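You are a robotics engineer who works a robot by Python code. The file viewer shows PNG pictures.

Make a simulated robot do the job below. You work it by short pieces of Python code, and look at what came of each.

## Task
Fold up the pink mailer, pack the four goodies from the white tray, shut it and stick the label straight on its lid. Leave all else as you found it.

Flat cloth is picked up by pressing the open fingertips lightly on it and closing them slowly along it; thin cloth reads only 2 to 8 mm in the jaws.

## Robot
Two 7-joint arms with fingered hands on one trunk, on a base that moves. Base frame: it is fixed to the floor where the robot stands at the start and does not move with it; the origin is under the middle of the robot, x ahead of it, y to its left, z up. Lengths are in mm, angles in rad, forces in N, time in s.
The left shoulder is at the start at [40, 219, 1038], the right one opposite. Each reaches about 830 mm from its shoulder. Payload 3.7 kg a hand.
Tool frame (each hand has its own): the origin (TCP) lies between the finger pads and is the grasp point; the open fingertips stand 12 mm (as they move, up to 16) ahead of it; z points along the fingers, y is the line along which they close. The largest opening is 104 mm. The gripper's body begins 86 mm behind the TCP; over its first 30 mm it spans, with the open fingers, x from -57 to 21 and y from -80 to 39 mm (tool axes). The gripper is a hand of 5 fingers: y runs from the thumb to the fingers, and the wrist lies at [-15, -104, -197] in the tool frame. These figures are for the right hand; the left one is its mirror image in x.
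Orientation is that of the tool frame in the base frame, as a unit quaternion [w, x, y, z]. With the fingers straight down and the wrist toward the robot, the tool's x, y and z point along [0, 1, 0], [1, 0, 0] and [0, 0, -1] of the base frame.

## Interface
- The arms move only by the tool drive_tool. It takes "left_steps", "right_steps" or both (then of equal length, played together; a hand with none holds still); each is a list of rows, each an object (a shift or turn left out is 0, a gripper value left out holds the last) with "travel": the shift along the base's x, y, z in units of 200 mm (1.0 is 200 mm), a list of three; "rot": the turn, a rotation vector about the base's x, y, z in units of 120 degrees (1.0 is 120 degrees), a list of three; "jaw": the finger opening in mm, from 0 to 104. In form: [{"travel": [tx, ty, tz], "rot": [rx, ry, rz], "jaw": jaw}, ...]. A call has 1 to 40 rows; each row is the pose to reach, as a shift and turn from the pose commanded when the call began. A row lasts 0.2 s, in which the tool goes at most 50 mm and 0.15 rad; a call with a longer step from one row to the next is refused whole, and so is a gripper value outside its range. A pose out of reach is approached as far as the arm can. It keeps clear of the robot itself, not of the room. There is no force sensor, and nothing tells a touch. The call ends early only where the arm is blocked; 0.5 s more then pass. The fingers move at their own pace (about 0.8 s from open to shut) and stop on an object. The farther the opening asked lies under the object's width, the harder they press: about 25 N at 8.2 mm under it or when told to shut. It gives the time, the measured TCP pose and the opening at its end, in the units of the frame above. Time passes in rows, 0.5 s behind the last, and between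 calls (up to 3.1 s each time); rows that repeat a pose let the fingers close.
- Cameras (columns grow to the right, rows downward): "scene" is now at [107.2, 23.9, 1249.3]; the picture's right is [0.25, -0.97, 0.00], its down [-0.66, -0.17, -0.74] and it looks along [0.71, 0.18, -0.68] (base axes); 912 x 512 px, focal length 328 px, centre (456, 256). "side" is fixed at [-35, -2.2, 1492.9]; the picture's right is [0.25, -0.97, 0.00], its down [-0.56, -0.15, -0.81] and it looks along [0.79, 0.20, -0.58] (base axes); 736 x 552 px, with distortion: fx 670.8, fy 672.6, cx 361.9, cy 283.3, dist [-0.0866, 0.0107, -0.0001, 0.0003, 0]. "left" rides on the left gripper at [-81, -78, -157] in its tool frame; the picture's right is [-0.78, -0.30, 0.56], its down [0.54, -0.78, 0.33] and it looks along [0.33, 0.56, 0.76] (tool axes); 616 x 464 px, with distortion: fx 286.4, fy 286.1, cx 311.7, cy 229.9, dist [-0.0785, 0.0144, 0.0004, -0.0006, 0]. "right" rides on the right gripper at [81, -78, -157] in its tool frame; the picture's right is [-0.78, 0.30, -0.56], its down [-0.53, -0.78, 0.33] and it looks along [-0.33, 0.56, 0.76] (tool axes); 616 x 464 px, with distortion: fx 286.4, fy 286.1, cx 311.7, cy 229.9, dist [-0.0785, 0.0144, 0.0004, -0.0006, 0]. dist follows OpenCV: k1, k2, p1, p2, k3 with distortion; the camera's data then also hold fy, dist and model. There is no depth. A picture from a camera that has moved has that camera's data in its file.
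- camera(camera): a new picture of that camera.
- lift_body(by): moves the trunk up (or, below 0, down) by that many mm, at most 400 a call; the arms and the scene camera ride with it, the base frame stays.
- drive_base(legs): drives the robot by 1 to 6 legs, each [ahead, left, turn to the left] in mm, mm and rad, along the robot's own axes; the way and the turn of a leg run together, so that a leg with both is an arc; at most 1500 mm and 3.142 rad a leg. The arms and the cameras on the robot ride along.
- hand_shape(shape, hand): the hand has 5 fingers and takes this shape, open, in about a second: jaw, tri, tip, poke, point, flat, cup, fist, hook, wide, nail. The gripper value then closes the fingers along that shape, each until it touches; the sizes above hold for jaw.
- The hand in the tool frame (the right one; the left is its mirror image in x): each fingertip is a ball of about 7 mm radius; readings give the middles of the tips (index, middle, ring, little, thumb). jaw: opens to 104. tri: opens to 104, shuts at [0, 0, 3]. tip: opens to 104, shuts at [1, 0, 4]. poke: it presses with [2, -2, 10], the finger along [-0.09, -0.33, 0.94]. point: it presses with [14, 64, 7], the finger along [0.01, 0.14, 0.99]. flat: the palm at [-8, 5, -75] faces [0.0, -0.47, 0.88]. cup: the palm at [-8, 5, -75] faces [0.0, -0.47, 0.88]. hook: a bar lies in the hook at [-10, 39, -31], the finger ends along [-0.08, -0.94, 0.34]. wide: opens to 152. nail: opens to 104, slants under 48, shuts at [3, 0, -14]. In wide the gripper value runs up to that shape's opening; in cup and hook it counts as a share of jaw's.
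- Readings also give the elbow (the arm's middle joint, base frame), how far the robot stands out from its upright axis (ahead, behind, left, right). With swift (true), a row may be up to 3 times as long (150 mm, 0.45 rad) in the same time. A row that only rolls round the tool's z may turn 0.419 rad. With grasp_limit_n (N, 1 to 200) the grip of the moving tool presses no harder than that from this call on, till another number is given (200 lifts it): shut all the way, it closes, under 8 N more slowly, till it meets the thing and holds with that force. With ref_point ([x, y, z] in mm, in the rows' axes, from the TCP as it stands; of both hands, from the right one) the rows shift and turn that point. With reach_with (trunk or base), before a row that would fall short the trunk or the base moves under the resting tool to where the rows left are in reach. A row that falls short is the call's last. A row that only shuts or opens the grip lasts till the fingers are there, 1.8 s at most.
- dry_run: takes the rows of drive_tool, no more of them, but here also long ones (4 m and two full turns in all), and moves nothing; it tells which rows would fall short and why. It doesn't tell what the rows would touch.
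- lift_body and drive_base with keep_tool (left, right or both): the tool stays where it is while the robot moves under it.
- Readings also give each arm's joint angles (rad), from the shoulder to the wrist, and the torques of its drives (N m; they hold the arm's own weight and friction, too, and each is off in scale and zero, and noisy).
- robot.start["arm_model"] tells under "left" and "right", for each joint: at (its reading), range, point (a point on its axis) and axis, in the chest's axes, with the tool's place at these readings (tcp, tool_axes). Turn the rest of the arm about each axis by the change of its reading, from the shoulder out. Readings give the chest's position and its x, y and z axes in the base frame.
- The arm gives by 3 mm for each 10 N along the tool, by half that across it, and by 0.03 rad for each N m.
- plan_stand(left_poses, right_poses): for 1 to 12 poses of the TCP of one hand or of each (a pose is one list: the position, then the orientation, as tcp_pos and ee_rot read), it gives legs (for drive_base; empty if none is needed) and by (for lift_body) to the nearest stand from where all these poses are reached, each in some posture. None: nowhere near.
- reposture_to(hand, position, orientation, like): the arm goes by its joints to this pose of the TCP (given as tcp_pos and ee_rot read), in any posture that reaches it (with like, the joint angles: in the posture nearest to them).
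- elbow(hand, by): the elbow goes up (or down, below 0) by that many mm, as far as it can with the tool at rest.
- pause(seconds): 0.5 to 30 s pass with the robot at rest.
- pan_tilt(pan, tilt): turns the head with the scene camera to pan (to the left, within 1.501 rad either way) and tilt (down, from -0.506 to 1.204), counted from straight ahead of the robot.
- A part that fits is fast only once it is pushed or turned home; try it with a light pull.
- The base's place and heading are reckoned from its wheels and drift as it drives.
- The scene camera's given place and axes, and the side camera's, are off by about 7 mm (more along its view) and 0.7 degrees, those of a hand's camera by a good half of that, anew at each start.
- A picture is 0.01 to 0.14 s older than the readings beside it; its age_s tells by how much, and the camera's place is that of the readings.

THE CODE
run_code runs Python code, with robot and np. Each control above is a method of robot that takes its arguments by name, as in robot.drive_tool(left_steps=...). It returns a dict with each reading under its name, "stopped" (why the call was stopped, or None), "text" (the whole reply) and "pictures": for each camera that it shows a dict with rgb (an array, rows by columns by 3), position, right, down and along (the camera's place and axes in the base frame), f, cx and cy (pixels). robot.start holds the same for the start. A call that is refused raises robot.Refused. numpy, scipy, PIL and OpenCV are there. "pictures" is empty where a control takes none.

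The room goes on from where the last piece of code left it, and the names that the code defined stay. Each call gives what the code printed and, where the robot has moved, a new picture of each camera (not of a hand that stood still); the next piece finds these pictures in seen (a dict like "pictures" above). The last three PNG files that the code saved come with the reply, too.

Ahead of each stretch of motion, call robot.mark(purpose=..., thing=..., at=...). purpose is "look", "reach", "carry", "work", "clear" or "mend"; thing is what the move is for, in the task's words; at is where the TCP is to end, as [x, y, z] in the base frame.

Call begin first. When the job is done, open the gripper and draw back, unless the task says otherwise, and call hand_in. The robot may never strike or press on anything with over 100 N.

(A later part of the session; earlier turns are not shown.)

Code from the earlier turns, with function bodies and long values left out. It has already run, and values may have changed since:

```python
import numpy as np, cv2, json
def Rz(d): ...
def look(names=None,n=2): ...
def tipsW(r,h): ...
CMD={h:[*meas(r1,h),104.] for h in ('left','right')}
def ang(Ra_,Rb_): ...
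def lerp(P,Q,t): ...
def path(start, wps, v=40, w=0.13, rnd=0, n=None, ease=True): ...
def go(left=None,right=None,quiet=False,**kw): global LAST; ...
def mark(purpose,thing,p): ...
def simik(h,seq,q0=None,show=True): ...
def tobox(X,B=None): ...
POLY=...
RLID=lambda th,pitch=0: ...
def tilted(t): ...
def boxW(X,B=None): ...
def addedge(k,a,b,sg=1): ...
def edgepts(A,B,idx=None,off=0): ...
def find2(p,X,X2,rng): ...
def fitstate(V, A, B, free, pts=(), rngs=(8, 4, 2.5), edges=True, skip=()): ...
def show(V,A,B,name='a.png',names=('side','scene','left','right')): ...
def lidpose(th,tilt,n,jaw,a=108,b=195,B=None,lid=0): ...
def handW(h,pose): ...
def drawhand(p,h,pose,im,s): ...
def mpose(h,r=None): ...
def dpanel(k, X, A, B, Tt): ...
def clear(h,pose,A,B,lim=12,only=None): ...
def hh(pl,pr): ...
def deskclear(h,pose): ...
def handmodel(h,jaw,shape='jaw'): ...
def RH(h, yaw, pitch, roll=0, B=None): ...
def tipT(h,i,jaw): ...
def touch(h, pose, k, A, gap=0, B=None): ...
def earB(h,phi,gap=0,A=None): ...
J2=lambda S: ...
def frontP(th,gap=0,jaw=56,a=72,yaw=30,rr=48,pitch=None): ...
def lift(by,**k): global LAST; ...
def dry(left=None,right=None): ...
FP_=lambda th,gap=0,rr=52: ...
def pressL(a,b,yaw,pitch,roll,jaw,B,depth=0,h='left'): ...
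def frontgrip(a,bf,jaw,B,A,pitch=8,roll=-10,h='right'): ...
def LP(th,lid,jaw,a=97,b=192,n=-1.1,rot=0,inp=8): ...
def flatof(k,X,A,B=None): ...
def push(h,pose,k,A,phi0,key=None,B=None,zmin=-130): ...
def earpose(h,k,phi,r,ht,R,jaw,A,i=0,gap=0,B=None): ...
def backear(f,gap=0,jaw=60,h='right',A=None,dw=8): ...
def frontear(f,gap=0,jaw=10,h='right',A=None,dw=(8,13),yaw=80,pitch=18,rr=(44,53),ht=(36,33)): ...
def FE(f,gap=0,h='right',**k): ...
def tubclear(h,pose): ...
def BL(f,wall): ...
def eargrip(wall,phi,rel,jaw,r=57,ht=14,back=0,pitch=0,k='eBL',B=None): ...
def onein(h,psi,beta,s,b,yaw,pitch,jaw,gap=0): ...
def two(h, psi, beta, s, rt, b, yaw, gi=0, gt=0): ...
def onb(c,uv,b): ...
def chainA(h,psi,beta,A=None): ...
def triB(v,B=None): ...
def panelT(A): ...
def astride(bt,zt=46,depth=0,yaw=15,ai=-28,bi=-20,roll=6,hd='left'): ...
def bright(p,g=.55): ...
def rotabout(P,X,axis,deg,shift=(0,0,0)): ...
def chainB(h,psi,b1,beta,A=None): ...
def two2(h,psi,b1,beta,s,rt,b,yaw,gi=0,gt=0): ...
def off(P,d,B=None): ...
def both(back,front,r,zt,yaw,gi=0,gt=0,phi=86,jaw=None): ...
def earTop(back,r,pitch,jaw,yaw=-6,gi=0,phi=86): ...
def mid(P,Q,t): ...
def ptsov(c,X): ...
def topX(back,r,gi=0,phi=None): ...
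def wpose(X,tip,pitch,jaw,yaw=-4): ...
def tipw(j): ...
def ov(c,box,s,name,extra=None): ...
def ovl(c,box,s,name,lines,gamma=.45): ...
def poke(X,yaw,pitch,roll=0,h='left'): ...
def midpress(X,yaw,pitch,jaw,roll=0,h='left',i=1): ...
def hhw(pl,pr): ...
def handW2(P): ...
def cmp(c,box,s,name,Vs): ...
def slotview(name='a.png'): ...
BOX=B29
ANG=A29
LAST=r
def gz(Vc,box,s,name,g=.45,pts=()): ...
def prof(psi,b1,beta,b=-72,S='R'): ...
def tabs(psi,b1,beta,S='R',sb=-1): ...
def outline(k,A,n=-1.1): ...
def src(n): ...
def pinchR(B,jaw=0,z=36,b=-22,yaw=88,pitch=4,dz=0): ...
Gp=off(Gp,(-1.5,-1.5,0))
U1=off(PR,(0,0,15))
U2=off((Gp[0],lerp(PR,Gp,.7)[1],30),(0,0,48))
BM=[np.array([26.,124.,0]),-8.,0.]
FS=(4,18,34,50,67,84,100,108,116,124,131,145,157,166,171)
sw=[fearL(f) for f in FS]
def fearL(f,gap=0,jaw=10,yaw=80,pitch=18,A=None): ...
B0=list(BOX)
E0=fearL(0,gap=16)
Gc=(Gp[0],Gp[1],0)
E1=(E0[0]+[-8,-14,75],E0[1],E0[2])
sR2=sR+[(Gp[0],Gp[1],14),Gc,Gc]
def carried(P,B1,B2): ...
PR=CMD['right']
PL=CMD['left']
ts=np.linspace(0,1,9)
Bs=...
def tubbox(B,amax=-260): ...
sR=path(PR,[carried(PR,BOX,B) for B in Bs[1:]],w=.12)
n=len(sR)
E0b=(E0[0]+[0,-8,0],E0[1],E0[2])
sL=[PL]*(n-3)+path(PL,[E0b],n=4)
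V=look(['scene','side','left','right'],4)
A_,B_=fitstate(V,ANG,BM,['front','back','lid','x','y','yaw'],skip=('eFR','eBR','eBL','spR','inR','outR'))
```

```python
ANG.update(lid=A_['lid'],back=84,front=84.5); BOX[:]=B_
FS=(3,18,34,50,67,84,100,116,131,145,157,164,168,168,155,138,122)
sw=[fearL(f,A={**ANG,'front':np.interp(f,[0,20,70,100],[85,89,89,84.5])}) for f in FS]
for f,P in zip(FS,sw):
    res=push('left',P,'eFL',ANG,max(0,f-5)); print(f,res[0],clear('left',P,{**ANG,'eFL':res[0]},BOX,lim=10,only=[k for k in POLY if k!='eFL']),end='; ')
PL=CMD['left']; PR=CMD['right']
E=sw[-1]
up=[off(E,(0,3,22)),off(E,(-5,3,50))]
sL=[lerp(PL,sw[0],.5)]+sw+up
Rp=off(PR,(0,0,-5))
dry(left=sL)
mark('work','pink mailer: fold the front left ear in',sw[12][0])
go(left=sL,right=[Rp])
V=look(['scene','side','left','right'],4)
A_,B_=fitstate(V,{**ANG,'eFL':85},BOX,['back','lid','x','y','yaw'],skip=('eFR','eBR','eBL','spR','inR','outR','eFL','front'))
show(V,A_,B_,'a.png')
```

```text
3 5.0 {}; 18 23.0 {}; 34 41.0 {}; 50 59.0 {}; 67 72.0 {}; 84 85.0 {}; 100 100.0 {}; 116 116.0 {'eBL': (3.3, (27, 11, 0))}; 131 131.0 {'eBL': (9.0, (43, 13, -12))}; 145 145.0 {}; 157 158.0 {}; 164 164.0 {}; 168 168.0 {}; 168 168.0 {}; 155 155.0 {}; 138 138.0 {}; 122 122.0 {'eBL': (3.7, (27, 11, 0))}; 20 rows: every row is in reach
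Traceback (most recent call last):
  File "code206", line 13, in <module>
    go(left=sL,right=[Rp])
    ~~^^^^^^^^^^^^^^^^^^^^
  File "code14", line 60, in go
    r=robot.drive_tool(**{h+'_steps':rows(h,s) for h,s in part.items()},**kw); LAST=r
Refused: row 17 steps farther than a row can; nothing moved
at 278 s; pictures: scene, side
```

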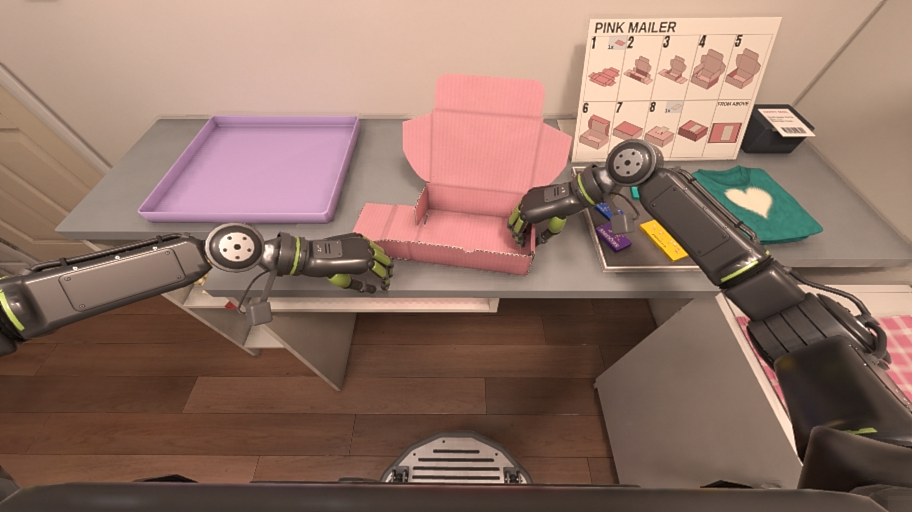

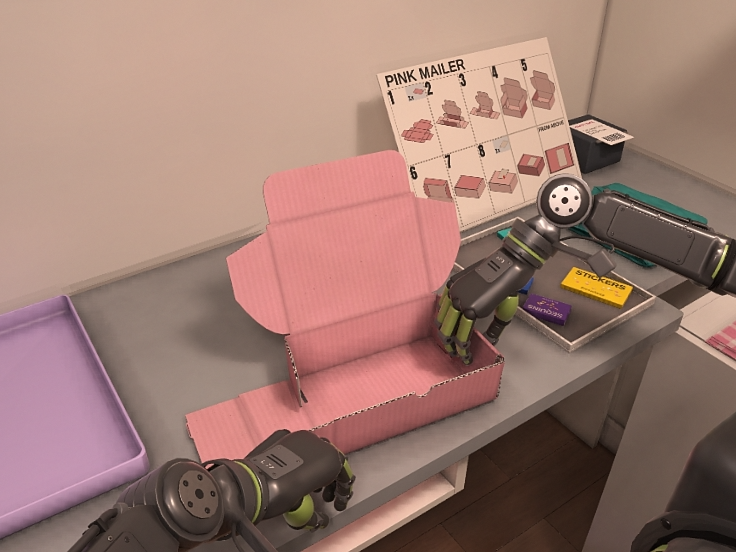

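```python
def dense(start,seq,v=48,w=.145):
    out=[]; P=start
    for Q in seq:
        k=int(np.ceil(max(np.linalg.norm(np.array(P[0])-Q[0])/v,ang(P[1],Q[1])/w,1e-6)))
        out+=[lerp(P,Q,(i+1)/k) for i in range(k)]; P=Q
    return out
sL2=dense(PL,sL); print(len(sL),len(sL2))
mark('work','pink mailer: fold the front left ear in',sw[12][0])
go(left=sL2,right=[Rp])
V=look(['scene','side','left','right'],4)
A_,B_=fitstate(V,{**ANG,'eFL':85},BOX,['back','lid','x','y','yaw'],skip=('eFR','eBR','eBL','spR','inR','outR','eFL','front'))
show(V,A_,B_,'a.png')
```

```text
20 22
left p [-99.7 123.3  89. ] err [-0.7  0.4 -1.7] rot err [-0.  -0.   0.1] gap 9.7 q [ 1.18  0.78 -1.33  1.5   2.15 -0.82 -1.47]
   tips [[-6.3, 11.3, 3.6], [10.8, 12.4, 3.4], [27.9, 11.8, -0.4], [42.3, 15.0, -13.0], [-0.2, -13.3, 2.8]] tq [13.8, 0.8, 6.92, 0.78, 0.78, 0.39, -0.01]
right p [137.5  83.   35.1] err [1.9 0.1 5.1] rot err [-0.2  0.2 -0.2] gap 8.7 q [ 0.82  0.67 -0.79  1.53  1.53 -1.28 -0.89]
   tips [[4.2, 11.6, 4.0], [-11.6, 9.7, 1.5], [-26.8, 5.1, -1.0], [-42.4, 13.3, -13.0], [-2.2, -7.7, 1.9]] tq [15.17, 3.06, 2.28, 2.24, 0.59, 0.41, -0.09]
t 282.6 stopped None chest [214.0, -247.9, 1208.4]
fit {'back': 70.6, 'lid': -1.2, 'x': 53.3, 'y': 135.2, 'yaw': -3.5} {'dustR': 1, 'tuck': 43, 'inL': 6} pts
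at 283 s; pictures: scene, right, left, side, a.png
```

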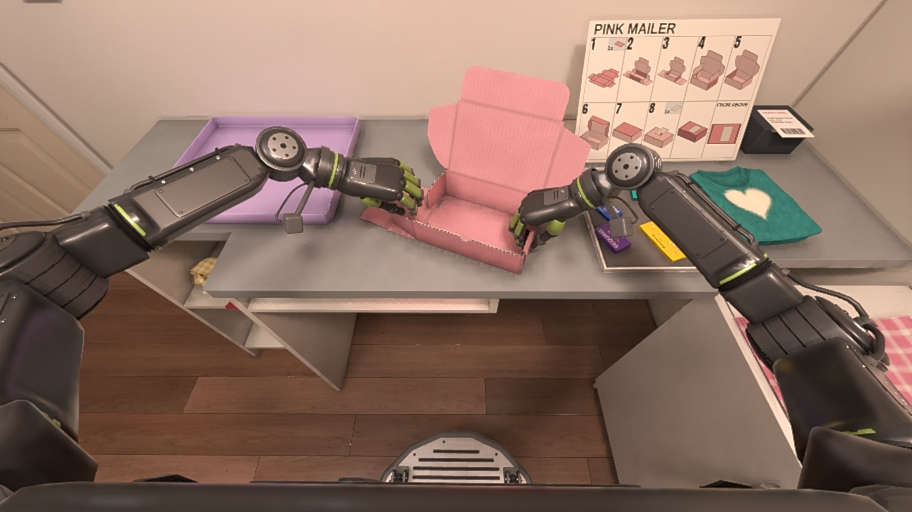

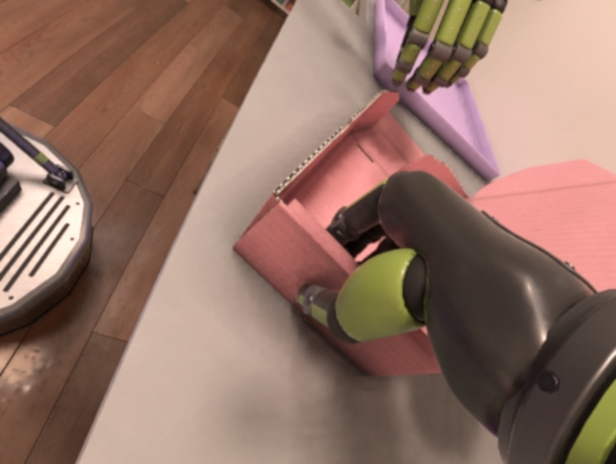

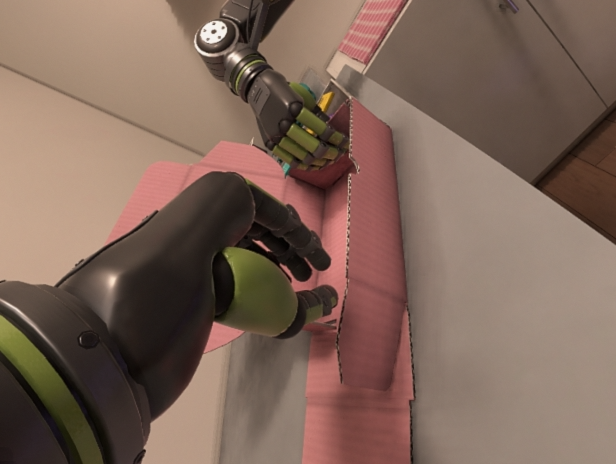

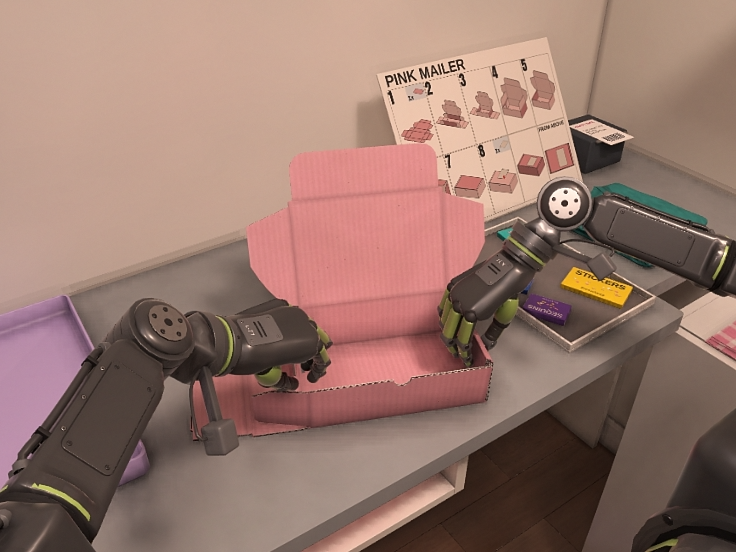

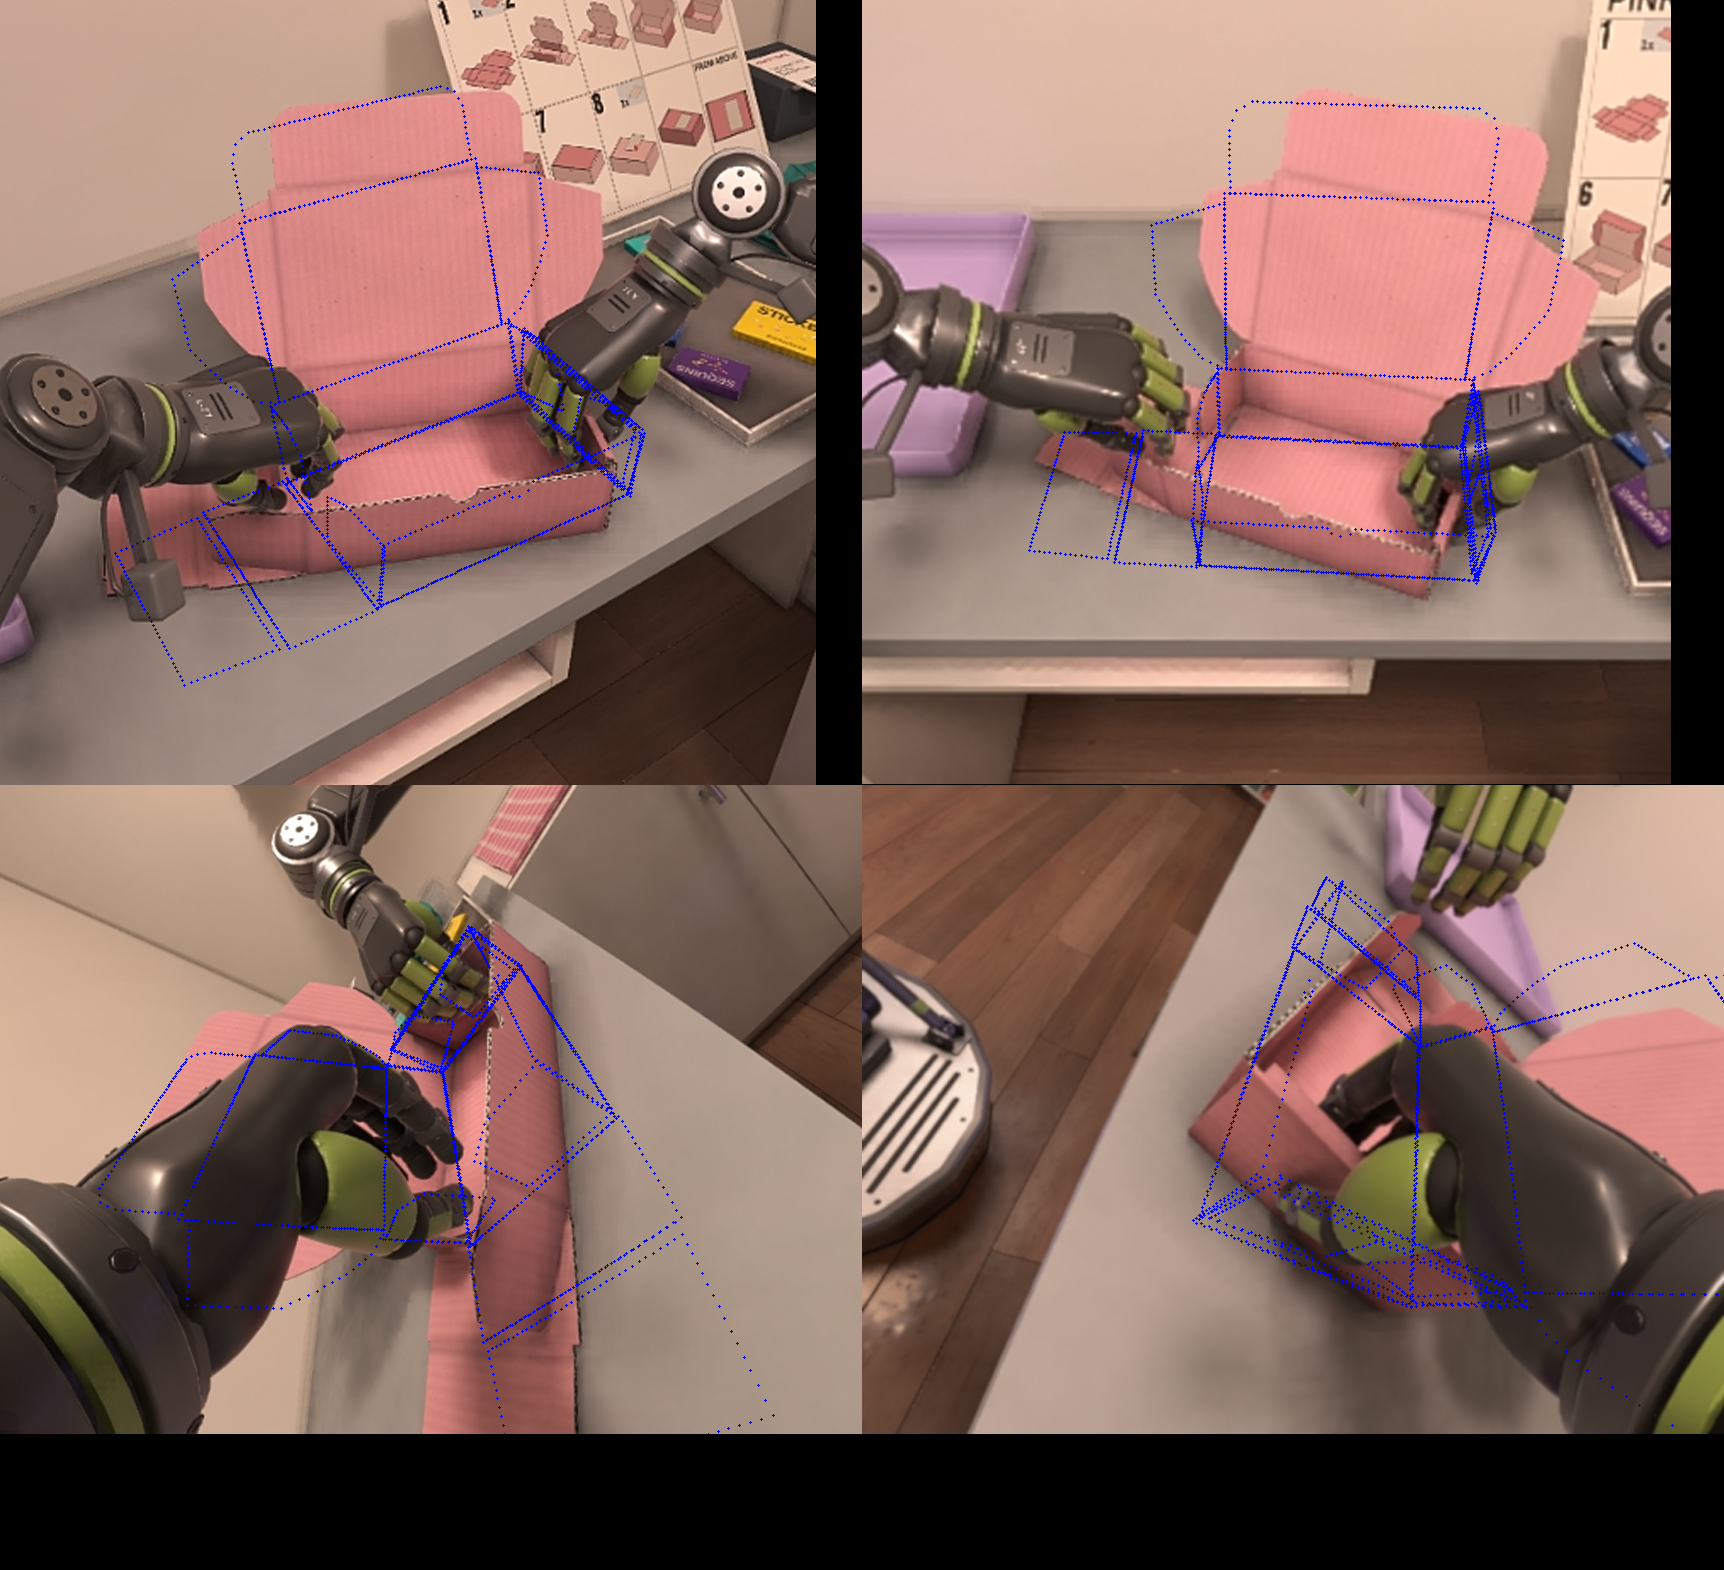

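```python
pts=[('side','base',(115,-75),(488,401)),('side','inL',(-256.5,-68),(191,441)),('scene','base',(115,-75),(521,273)),('scene','inL',(-256.5,-68),(361,217)),('side','dustL',POLY['dustL'][0],(0,0))][:4]
A_,B_=fitstate(V,{**ANG,'eFL':18,'front':90},[np.array([42.,155,0]),-26.,0.],['x','y','yaw'],pts=pts,edges=False)
A_,B_=fitstate(V,A_,B_,['back','lid','x','y','yaw','front','eFL'],skip=('eFR','eBR','eBL','spR','inR','outR'))
show(V,A_,B_,'a.png')
```

```text
fit {'x': 43.4, 'y': 149.3, 'yaw': -22.3} {} pts [-1.7 -0.2  1.7 -0.7 -0.5  1.2 -0.9  0.6]
fit {'back': 83.9, 'lid': -16.6, 'x': 42.0, 'y': 148.8, 'yaw': -22.6, 'front': 97.3, 'eFL': 10.0} {'front': 8, 'dustR': 66, 'tuck': 110, 'eFL': 14, 'inL': 48, 'dustL': 81} pts
at 283 s; pictures: a.png
```

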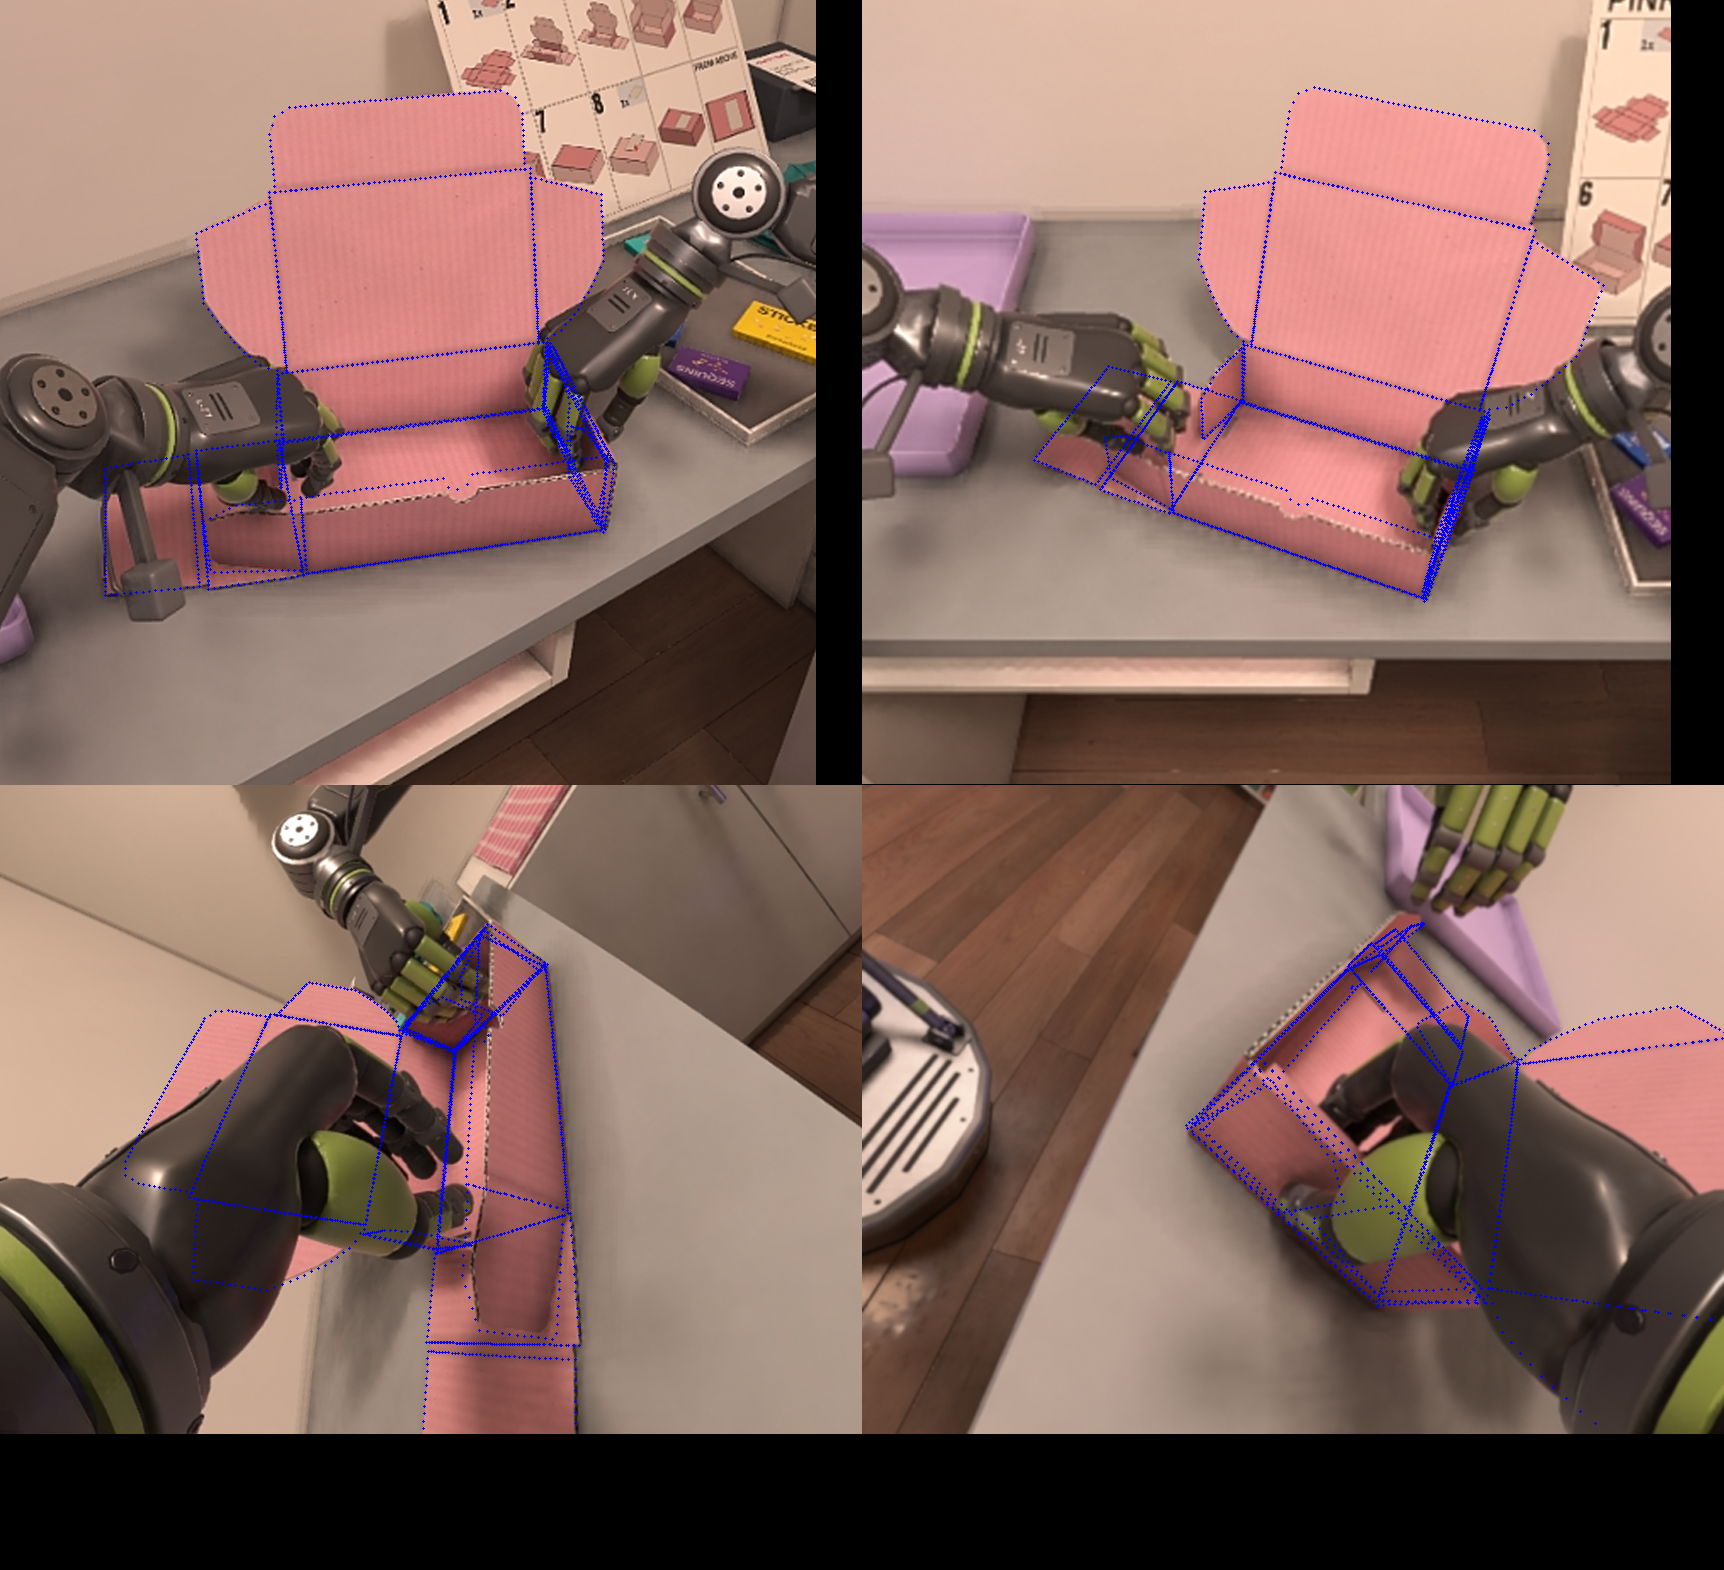

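```python
ANG.update(lid=A_['lid'],back=84,front=90,eFL=15); BOX[:]=B_; B0=list(BOX)
BT=[np.array([0.,104.,0]),23.,0.]
PR=off(CMD['right'],(0,0,5.5))
Bs=[[np.array([np.interp(t,[0,.7,1],[B0[0][0],28,BT[0][0]]),np.interp(t,[0,1],[B0[0][1],BT[0][1]]),0]),B0[1]+(BT[1]-B0[1])*t,0.] for t in np.linspace(0,1,9)]
print([tubbox(B) for B in Bs])
sR=[carried(PR,B0,B) for B in Bs]
o=simik('right',sR); qR=o[-1][3]
BOX[:]=BT; A={**ANG,'front':84.5}
for a,b,yaw,pitch,jaw in ((35,-5,45,-1,90),(40,0,60,-1,90),(38,0,75,-1,84)):
    P,dz=pressL(a,b,yaw,pitch,4,jaw,BT,h='right'); print(yaw,dz,[tobox(P[0]+P[1]@tipT('right',i,jaw)).round(0).tolist() for i in (0,2,4)],clear('right',P,A,BT,lim=22)); simik('right',[lerp(sR[-1],P,t) for t in (.3,.6,1)],q0=qR)
def fearL(f,gap=0,jaw=10,A=None,y0=110):
    A={**(A or ANG),'eFL':f}
    roll=np.interp(f,[0,60,100,131,157],[4,8,20,18,4]); yw=np.interp(f,[0,60,116,171],[y0,y0-6,y0-16,y0-20]); pitch=np.interp(f,[0,60,120],[6,14,18])
    R=RH('left',yw,pitch,roll); t=np.interp(f,[50,120],[0,1])
    P2=earpose('left','eFL',f,50,40,R,jaw,A,i=2); P0=earpose('left','eFL',f,np.interp(f,[80,116,150],[46,43,53]),np.interp(f,[100,150],[36,33]),R,jaw,A,i=0)
    return touch('left',lerp(P2,P0,t),'eFL',A,gap=gap)
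P,dz=pressL(40,0,60,-1,4,90,BT,h='right')
FS=(15,34,50,67,84,100,116,131,145,157,168)
for y0 in (110,):
    sw=[fearL(f,A=A,y0=y0) for f in FS]
    for f,Q in zip(FS,sw):
        res=push('left',Q,'eFL',A,max(0,f-5)); print(f,Q[0].round(0),res,clear('left',Q,{**A,'eFL':res[0]},BOX,lim=10,only=[k for k in POLY if k!='eFL']),round(hh(Q,P)))
    E0=fearL(15,gap=16,A=A,y0=y0); E1=(E0[0]+[0,0,60],E0[1],E0[2])
    o=simik('left',[lerp(CMD['left'],E1,t) for t in (.3,.6,1)]+[E0]+sw); print([round(x[2],2) for x in o])
BOX[:]=B0
```

```text
[41, 38, 42, 42, 38, 29, 32, 58, 82]
right max err 0.0 0.000 min margin 0.28 at row 8 [ 1.23  0.26 -1.13  0.66  1.78 -1.73 -1.85] end [ 1.23  0.26 -1.13  0.66  1.78 -1.73 -1.85]
45 [ 0.   1.2  6.3 19.3  3.2] [[-6.0, 28.0, 8.0], [17.0, 51.0, 14.0], [72.0, -42.0, 11.0]] {'base': (0.1, (6, 51, 4)), 'back': (7.2, (-43, 53, -16))}
right max err 0.0 0.000 min margin 0.54 at row 0 [ 1.14  0.39 -1.11  1.    1.76 -1.46 -1.44] end [ 1.05  0.5  -1.23  1.51  1.24 -0.99 -0.33]
60 [ 0.   1.2  6.3 19.3  3.2] [[-8.0, 21.0, 8.0], [8.0, 49.0, 14.0], [85.0, -26.0, 11.0]] {'base': (0.1, (6, 51, 4)), 'back': (6.6, (-43, 53, -16)), 'lid': (18.0, (-45, 32, -46)), 'eFR': (18.5, (0, -51, 3)), 'spR': (18.6, (-2, -46, -51)), 'inR': (16.5, (0, -51, 3))}
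right max err 0.0 0.000 min margin 0.49 at row 0 [ 1.16  0.35 -1.12  0.93  1.77 -1.52 -1.53] end [ 1.07  0.45 -1.19  1.35  1.46 -1.08 -0.75]
75 [ 0.   1.2  6.3 19.3  3.1] [[-11.0, 7.0, 8.0], [-2.0, 39.0, 14.0], [85.0, -12.0, 11.0]] {'base': (0.1, (6, 49, 4)), 'back': (15.7, (-43, 51, -15)), 'lid': (21.9, (-46, 28, -49)), 'eFR': (15.4, (0, -49, -17)), 'outR': (19.8, (0, -49, -17)), 'spR': (15.0, (-2, -47, -51)), 'inR': (13.9, (0, -49, -17))}
right max err 0.0 0.000 min margin 0.44 at row 0 [ 1.18  0.32 -1.13  0.86  1.77 -1.57 -1.62] end [ 1.1   0.38 -1.17  1.2   1.6  -1.21 -1.1 ]
15 [-129.  -73.   34.] (np.float64(15.0), 0.0, (44, 18, -21), array([-159., -136.,  -10.])) {} 158
34 [-136.  -55.   35.] (np.float64(34.0), 0.0, (44, 18, -21), array([-166., -137.,   -9.])) {} 151
50 [-135.  -36.   36.] (np.float64(50.0), 0.0, (43, 15, -16), array([-172., -132.,   -9.])) {} 139
67 [-132.  -15.   37.] (np.float64(67.0), 0.0, (29, 27, -16), array([-163., -134.,  -10.])) {} 125
84 [-128.    4.   38.] (np.float64(84.0), 0.0, (11, 36, -19), array([-153., -139.,  -11.])) {} 112
100 [-118.   20.   39.] (np.float64(100.0), 0.0, (11, 36, -19), array([-162., -141.,   -9.])) {'eBL': (7.9, (43, 13, -12))} 96
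116 [-107.   31.   40.] (np.float64(116.0), 0.0, (-8, 30, -22), array([-151., -138.,  -11.])) {'eBL': (2.8, (43, 13, -12))} 81
131 [-94.  40.  40.] (np.float64(131.0), 0.0, (-8, 30, -22), array([-160., -138.,  -11.])) {} 65
145 [-75.  42.  38.] (np.float64(145.0), 0.0, (-7, 28, -17), array([-169., -133.,  -10.])) {} 50
157 [-61.  37.  36.] (np.float64(158.0), 1.0, (-7, 28, -17), array([-173., -133.,  -11.])) {} 41
168 [-51.  29.  35.] (np.float64(168.0), 0.0, (-7, 26, -13), array([-174., -128.,  -10.])) {} 42
left max err 0.0 0.000 min margin 0.19 at row 2 [ 1.23  1.21 -1.49  2.33  1.61 -0.73 -0.53] end [ 0.92  0.85 -1.29  1.97  1.14 -0.56 -0.14]
[np.float64(0.73), np.float64(0.48), np.float64(0.19), np.float64(0.27), np.float64(0.32), np.float64(0.36), np.float64(0.41), np.float64(0.43), np.float64(0.41), np.float64(0.39), np.float64(0.41), np.float64(0.45), np.float64(0.52), np.float64(0.58), np.float64(0.54)]
at 283 s; pictures: none, as the robot has not moved
```

```python
BOX[:]=BT; A={**ANG,'front':84.5}
E0=fearL(15,gap=16,A=A); E1=(E0[0]+[-10,-8,45],E0[1],E0[2]); BOX[:]=B0
PL=CMD['left']
sR=[PR,PR]+path(PR,[carried(PR,B0,B) for B in Bs[1:7]],w=.12)
Bq=[B0,B0]+[[B0[0]+(Bs[6][0]-B0[0])*t,B0[1]+(Bs[6][1]-B0[1])*t,0.] for t in np.linspace(0,1,len(sR)-1)[1:]]
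sL=path(PL,[(PL[0]+[-20,-70,12],lerp(PL,E1,.3)[1],10),(E1[0]+[0,0,15],E1[1],10)],rnd=1,v=42)
print(len(sL),len(sR)); sL+= [sL[-1]]*(len(sR)-len(sL))
print([clear('left',p,ANG,B,14) for p,B in zip(sL,Bq)])
dry(left=sL,right=sR)
mark('carry','pink mailer: turn it for the left side',sR[-1][0])
go(left=sL,right=sR)
V=look(['scene','side','left','right'],3)
show(V,ANG,Bs[6],'a.png')
```

```text
7 8
[{}, {}, {}, {}, {}, {}, {}, {}]
8 rows: every row is in reach
left p [-136.6  -95.5   90.8] err [ 0.3  0.8 -1.9] rot err [ 0.1 -0.2 -0.2] gap 9.7 q [ 1.31  1.25 -1.58  2.35  1.64 -0.7  -0.56]
   tips [[-6.3, 11.3, 3.6], [10.8, 12.4, 3.4], [27.9, 11.8, -0.4], [42.3, 15.0, -13.0], [-0.2, -13.3, 2.8]] tq [7.76, 1.15, 5.31, 0.86, 0.33, 0.76, -0.02]
right p [140.2 114.5  37.7] err [2.5 1.2 2.2] rot err [-0.3  0.1 -0.1] gap 5.1 q [ 1.08  0.4  -0.88  0.94  1.65 -1.7  -1.6 ]
   tips [[7.5, 7.8, 4.0], [-10.7, 7.0, 1.5], [-26.8, 5.1, -1.0], [-42.4, 13.3, -13.0], [0.8, -9.9, 2.7]] tq [20.32, 1.46, 2.05, 3.09, 1.15, 0.37, 0.09]
t 284.7 stopped None chest [213.5, -248.0, 1207.2]
at 285 s; pictures: scene, right, left, side, a.png
```

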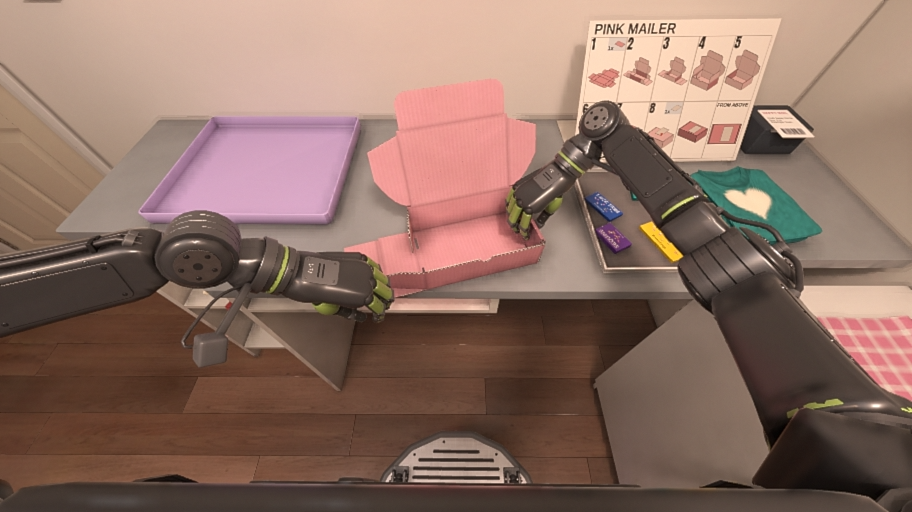

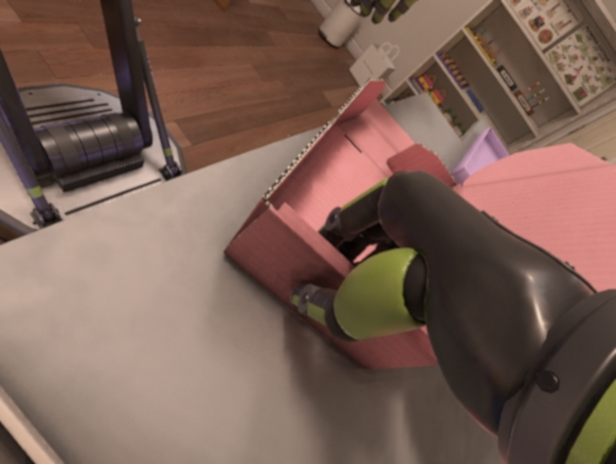

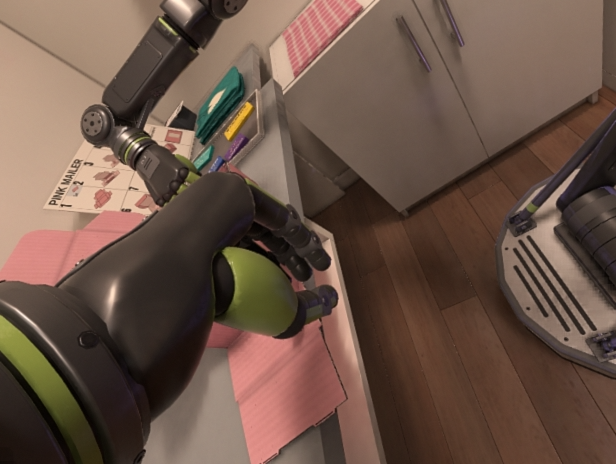

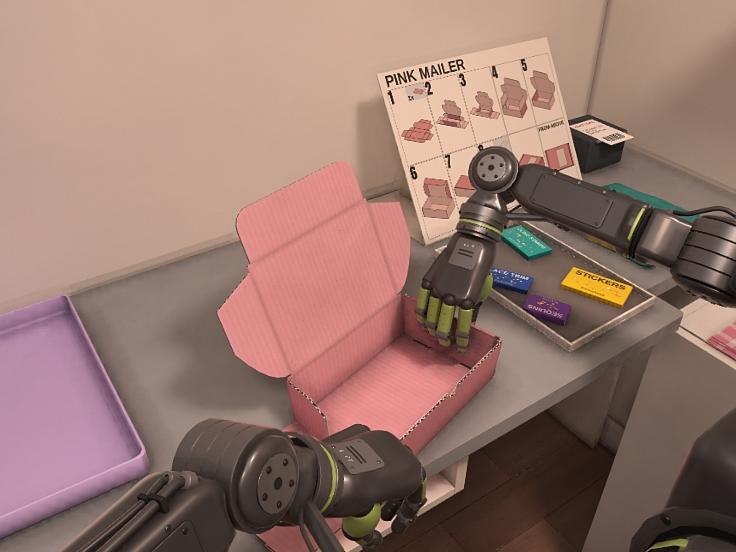

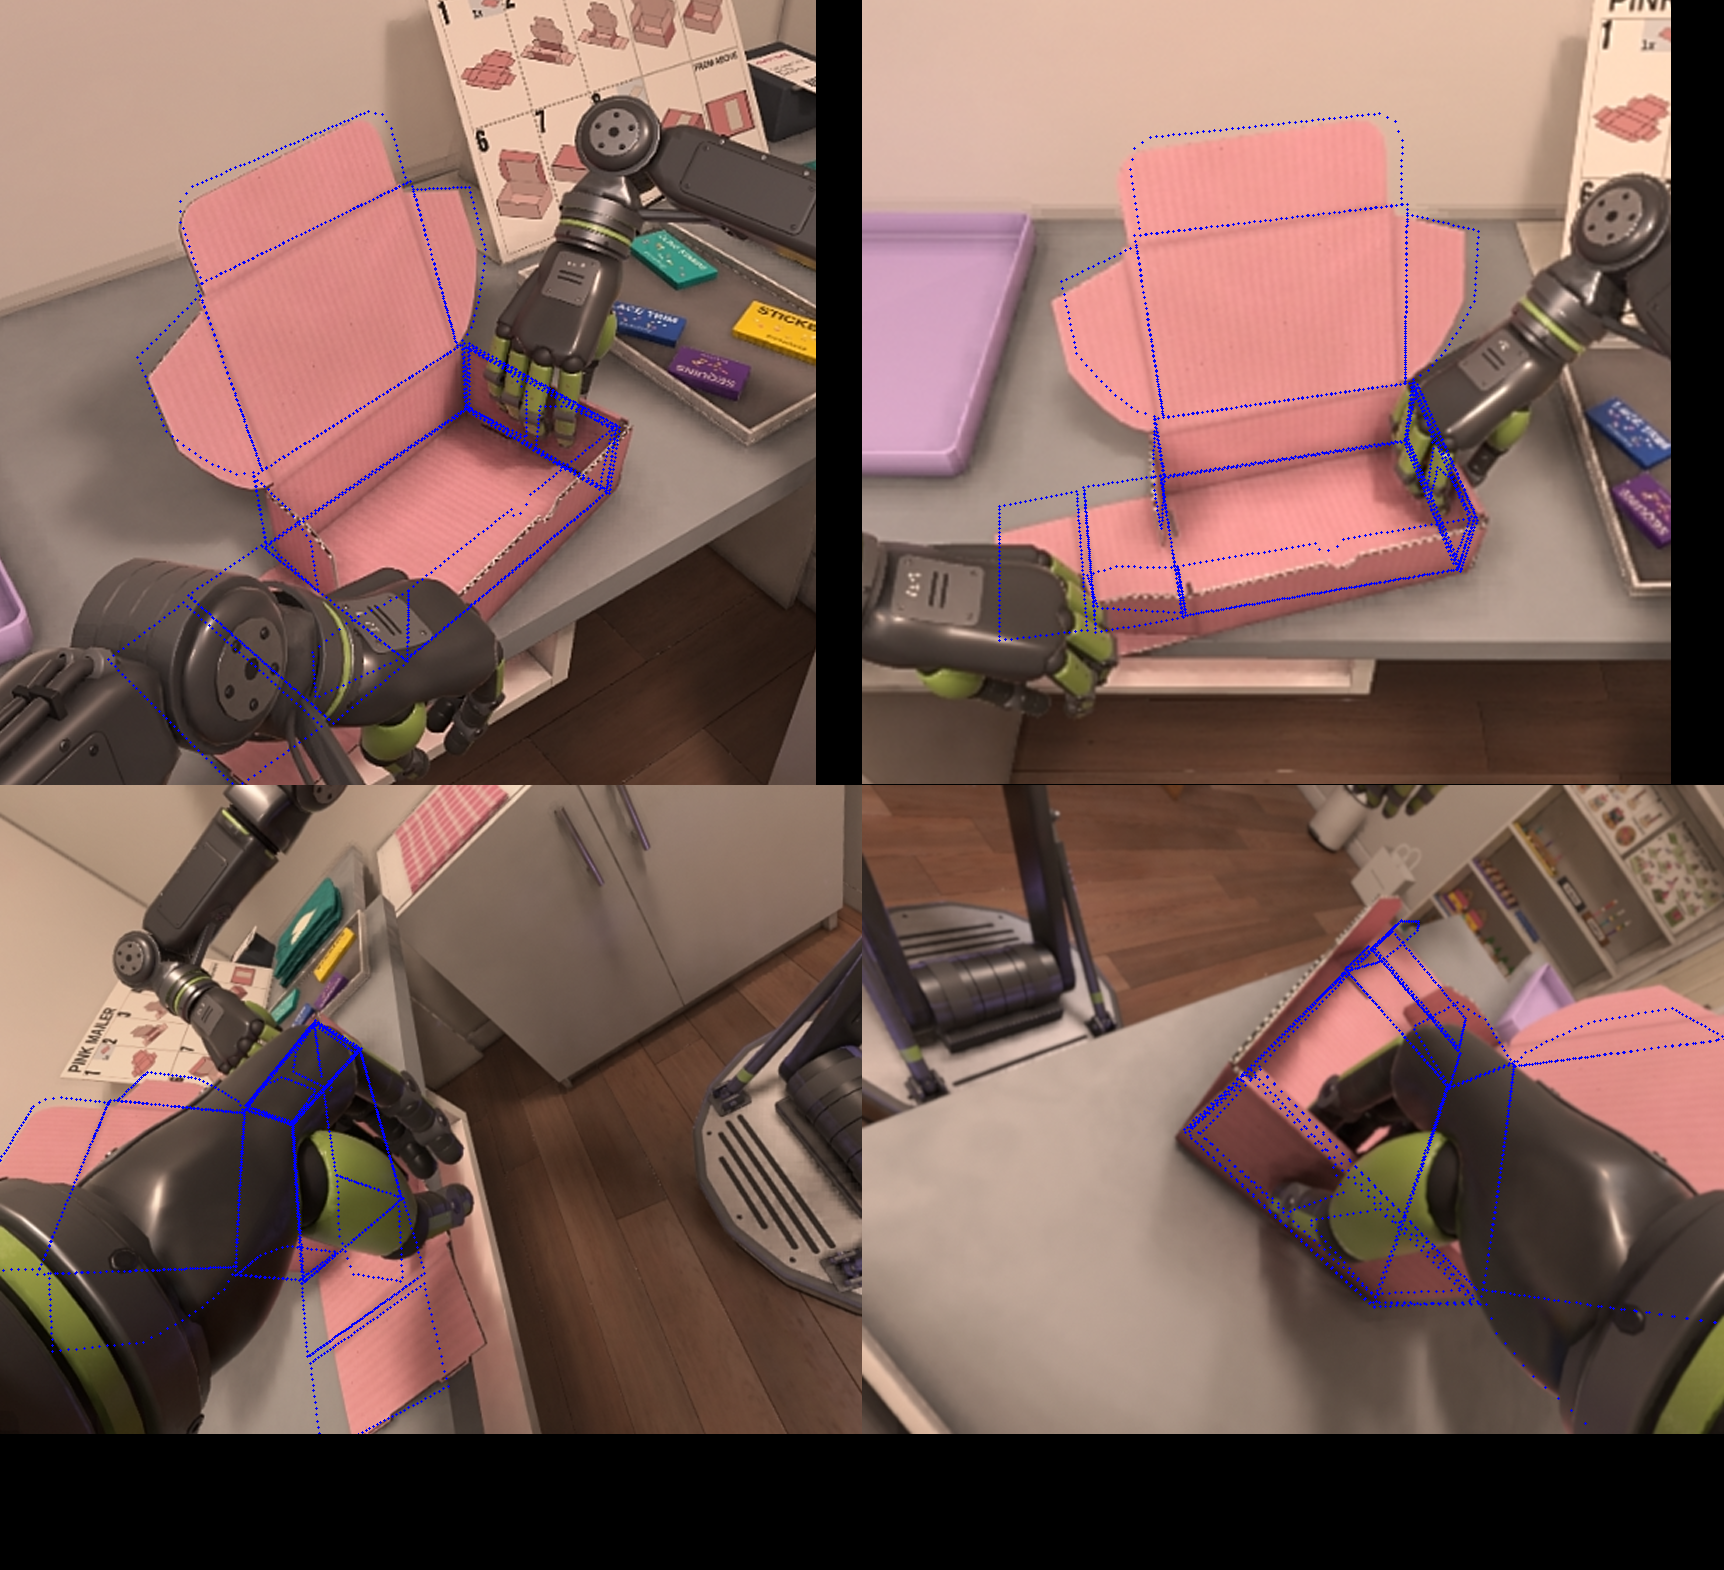

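```python
A_,B_=fitstate(V,ANG,[np.array([22.,104,0]),17.,0.],['back','lid','x','y','yaw'],skip=('eFR','eBR','eBL','spR','inR','outR','front','eFL'),rngs=(10,6,4,2.5))
ANG.update(lid=A_['lid']); BOX[:]=B_
PR=CMD['right']
sR=path(PR,[carried(PR,BOX,BT)],w=.06,v=15)
o=simik('right',sR); print(len(sR))
mark('carry','pink mailer: turn it for the left side',sR[-1][0])
go(right=sR)
V=look(['scene','side','left','right'],3)
A_,B_=fitstate(V,ANG,BT,['back','lid','x','y','yaw'],skip=('eFR','eBR','eBL','spR','inR','outR','front','eFL'),rngs=(10,6,4,2.5))
show(V,A_,B_,'a.png')
```

```text
fit {'back': 83.4, 'lid': -17.2, 'x': 26.5, 'y': 104.0, 'yaw': 16.0} {'dustR': 76, 'tuck': 105, 'inL': 50, 'dustL': 74} pts 
right max err 0.0 0.000 min margin 0.31 at row 3 [ 1.21  0.28 -1.07  0.71  1.75 -1.7  -1.76] end [ 1.21  0.28 -1.07  0.71  1.75 -1.7  -1.76]
4
left p [-136.6  -95.6   91. ] err [ 0.3  0.8 -1.7] rot err [ 0.1 -0.2 -0.2] gap 9.7 q [ 1.31  1.25 -1.58  2.35  1.64 -0.7  -0.56]
   tips [[-6.3, 11.3, 3.6], [10.8, 12.4, 3.4], [27.9, 11.8, -0.4], [42.3, 15.0, -13.0], [-0.2, -13.3, 2.8]] tq [7.43, 1.28, 4.87, 0.61, 0.27, 0.87, 0.0]
right p [111.4 126.   38.4] err [ 2.2 -0.8  2.9] rot err [ 0.2 -0.1 -0. ] gap 4.6 q [ 1.16  0.26 -0.92  0.74  1.62 -1.75 -1.74]
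   tips [[7.5, 7.8, 4.0], [-10.7, 7.0, 1.5], [-26.8, 5.1, -1.0], [-42.4, 13.3, -13.0], [1.2, -11.4, 2.0]] tq [20.5, 0.81, 1.71, 3.05, 1.19, 0.16, 0.09]
t 286.1 stopped None chest [213.2, -248.1, 1207.2]
fit {'back': 84.2, 'lid': -18.5, 'x': 0.4, 'y': 97.4, 'yaw': 26.1} {'dustR': 68, 'tuck': 95, 'inL': 31, 'dustL': 65} pts
at 286 s; pictures: scene, right, side, a.png
```

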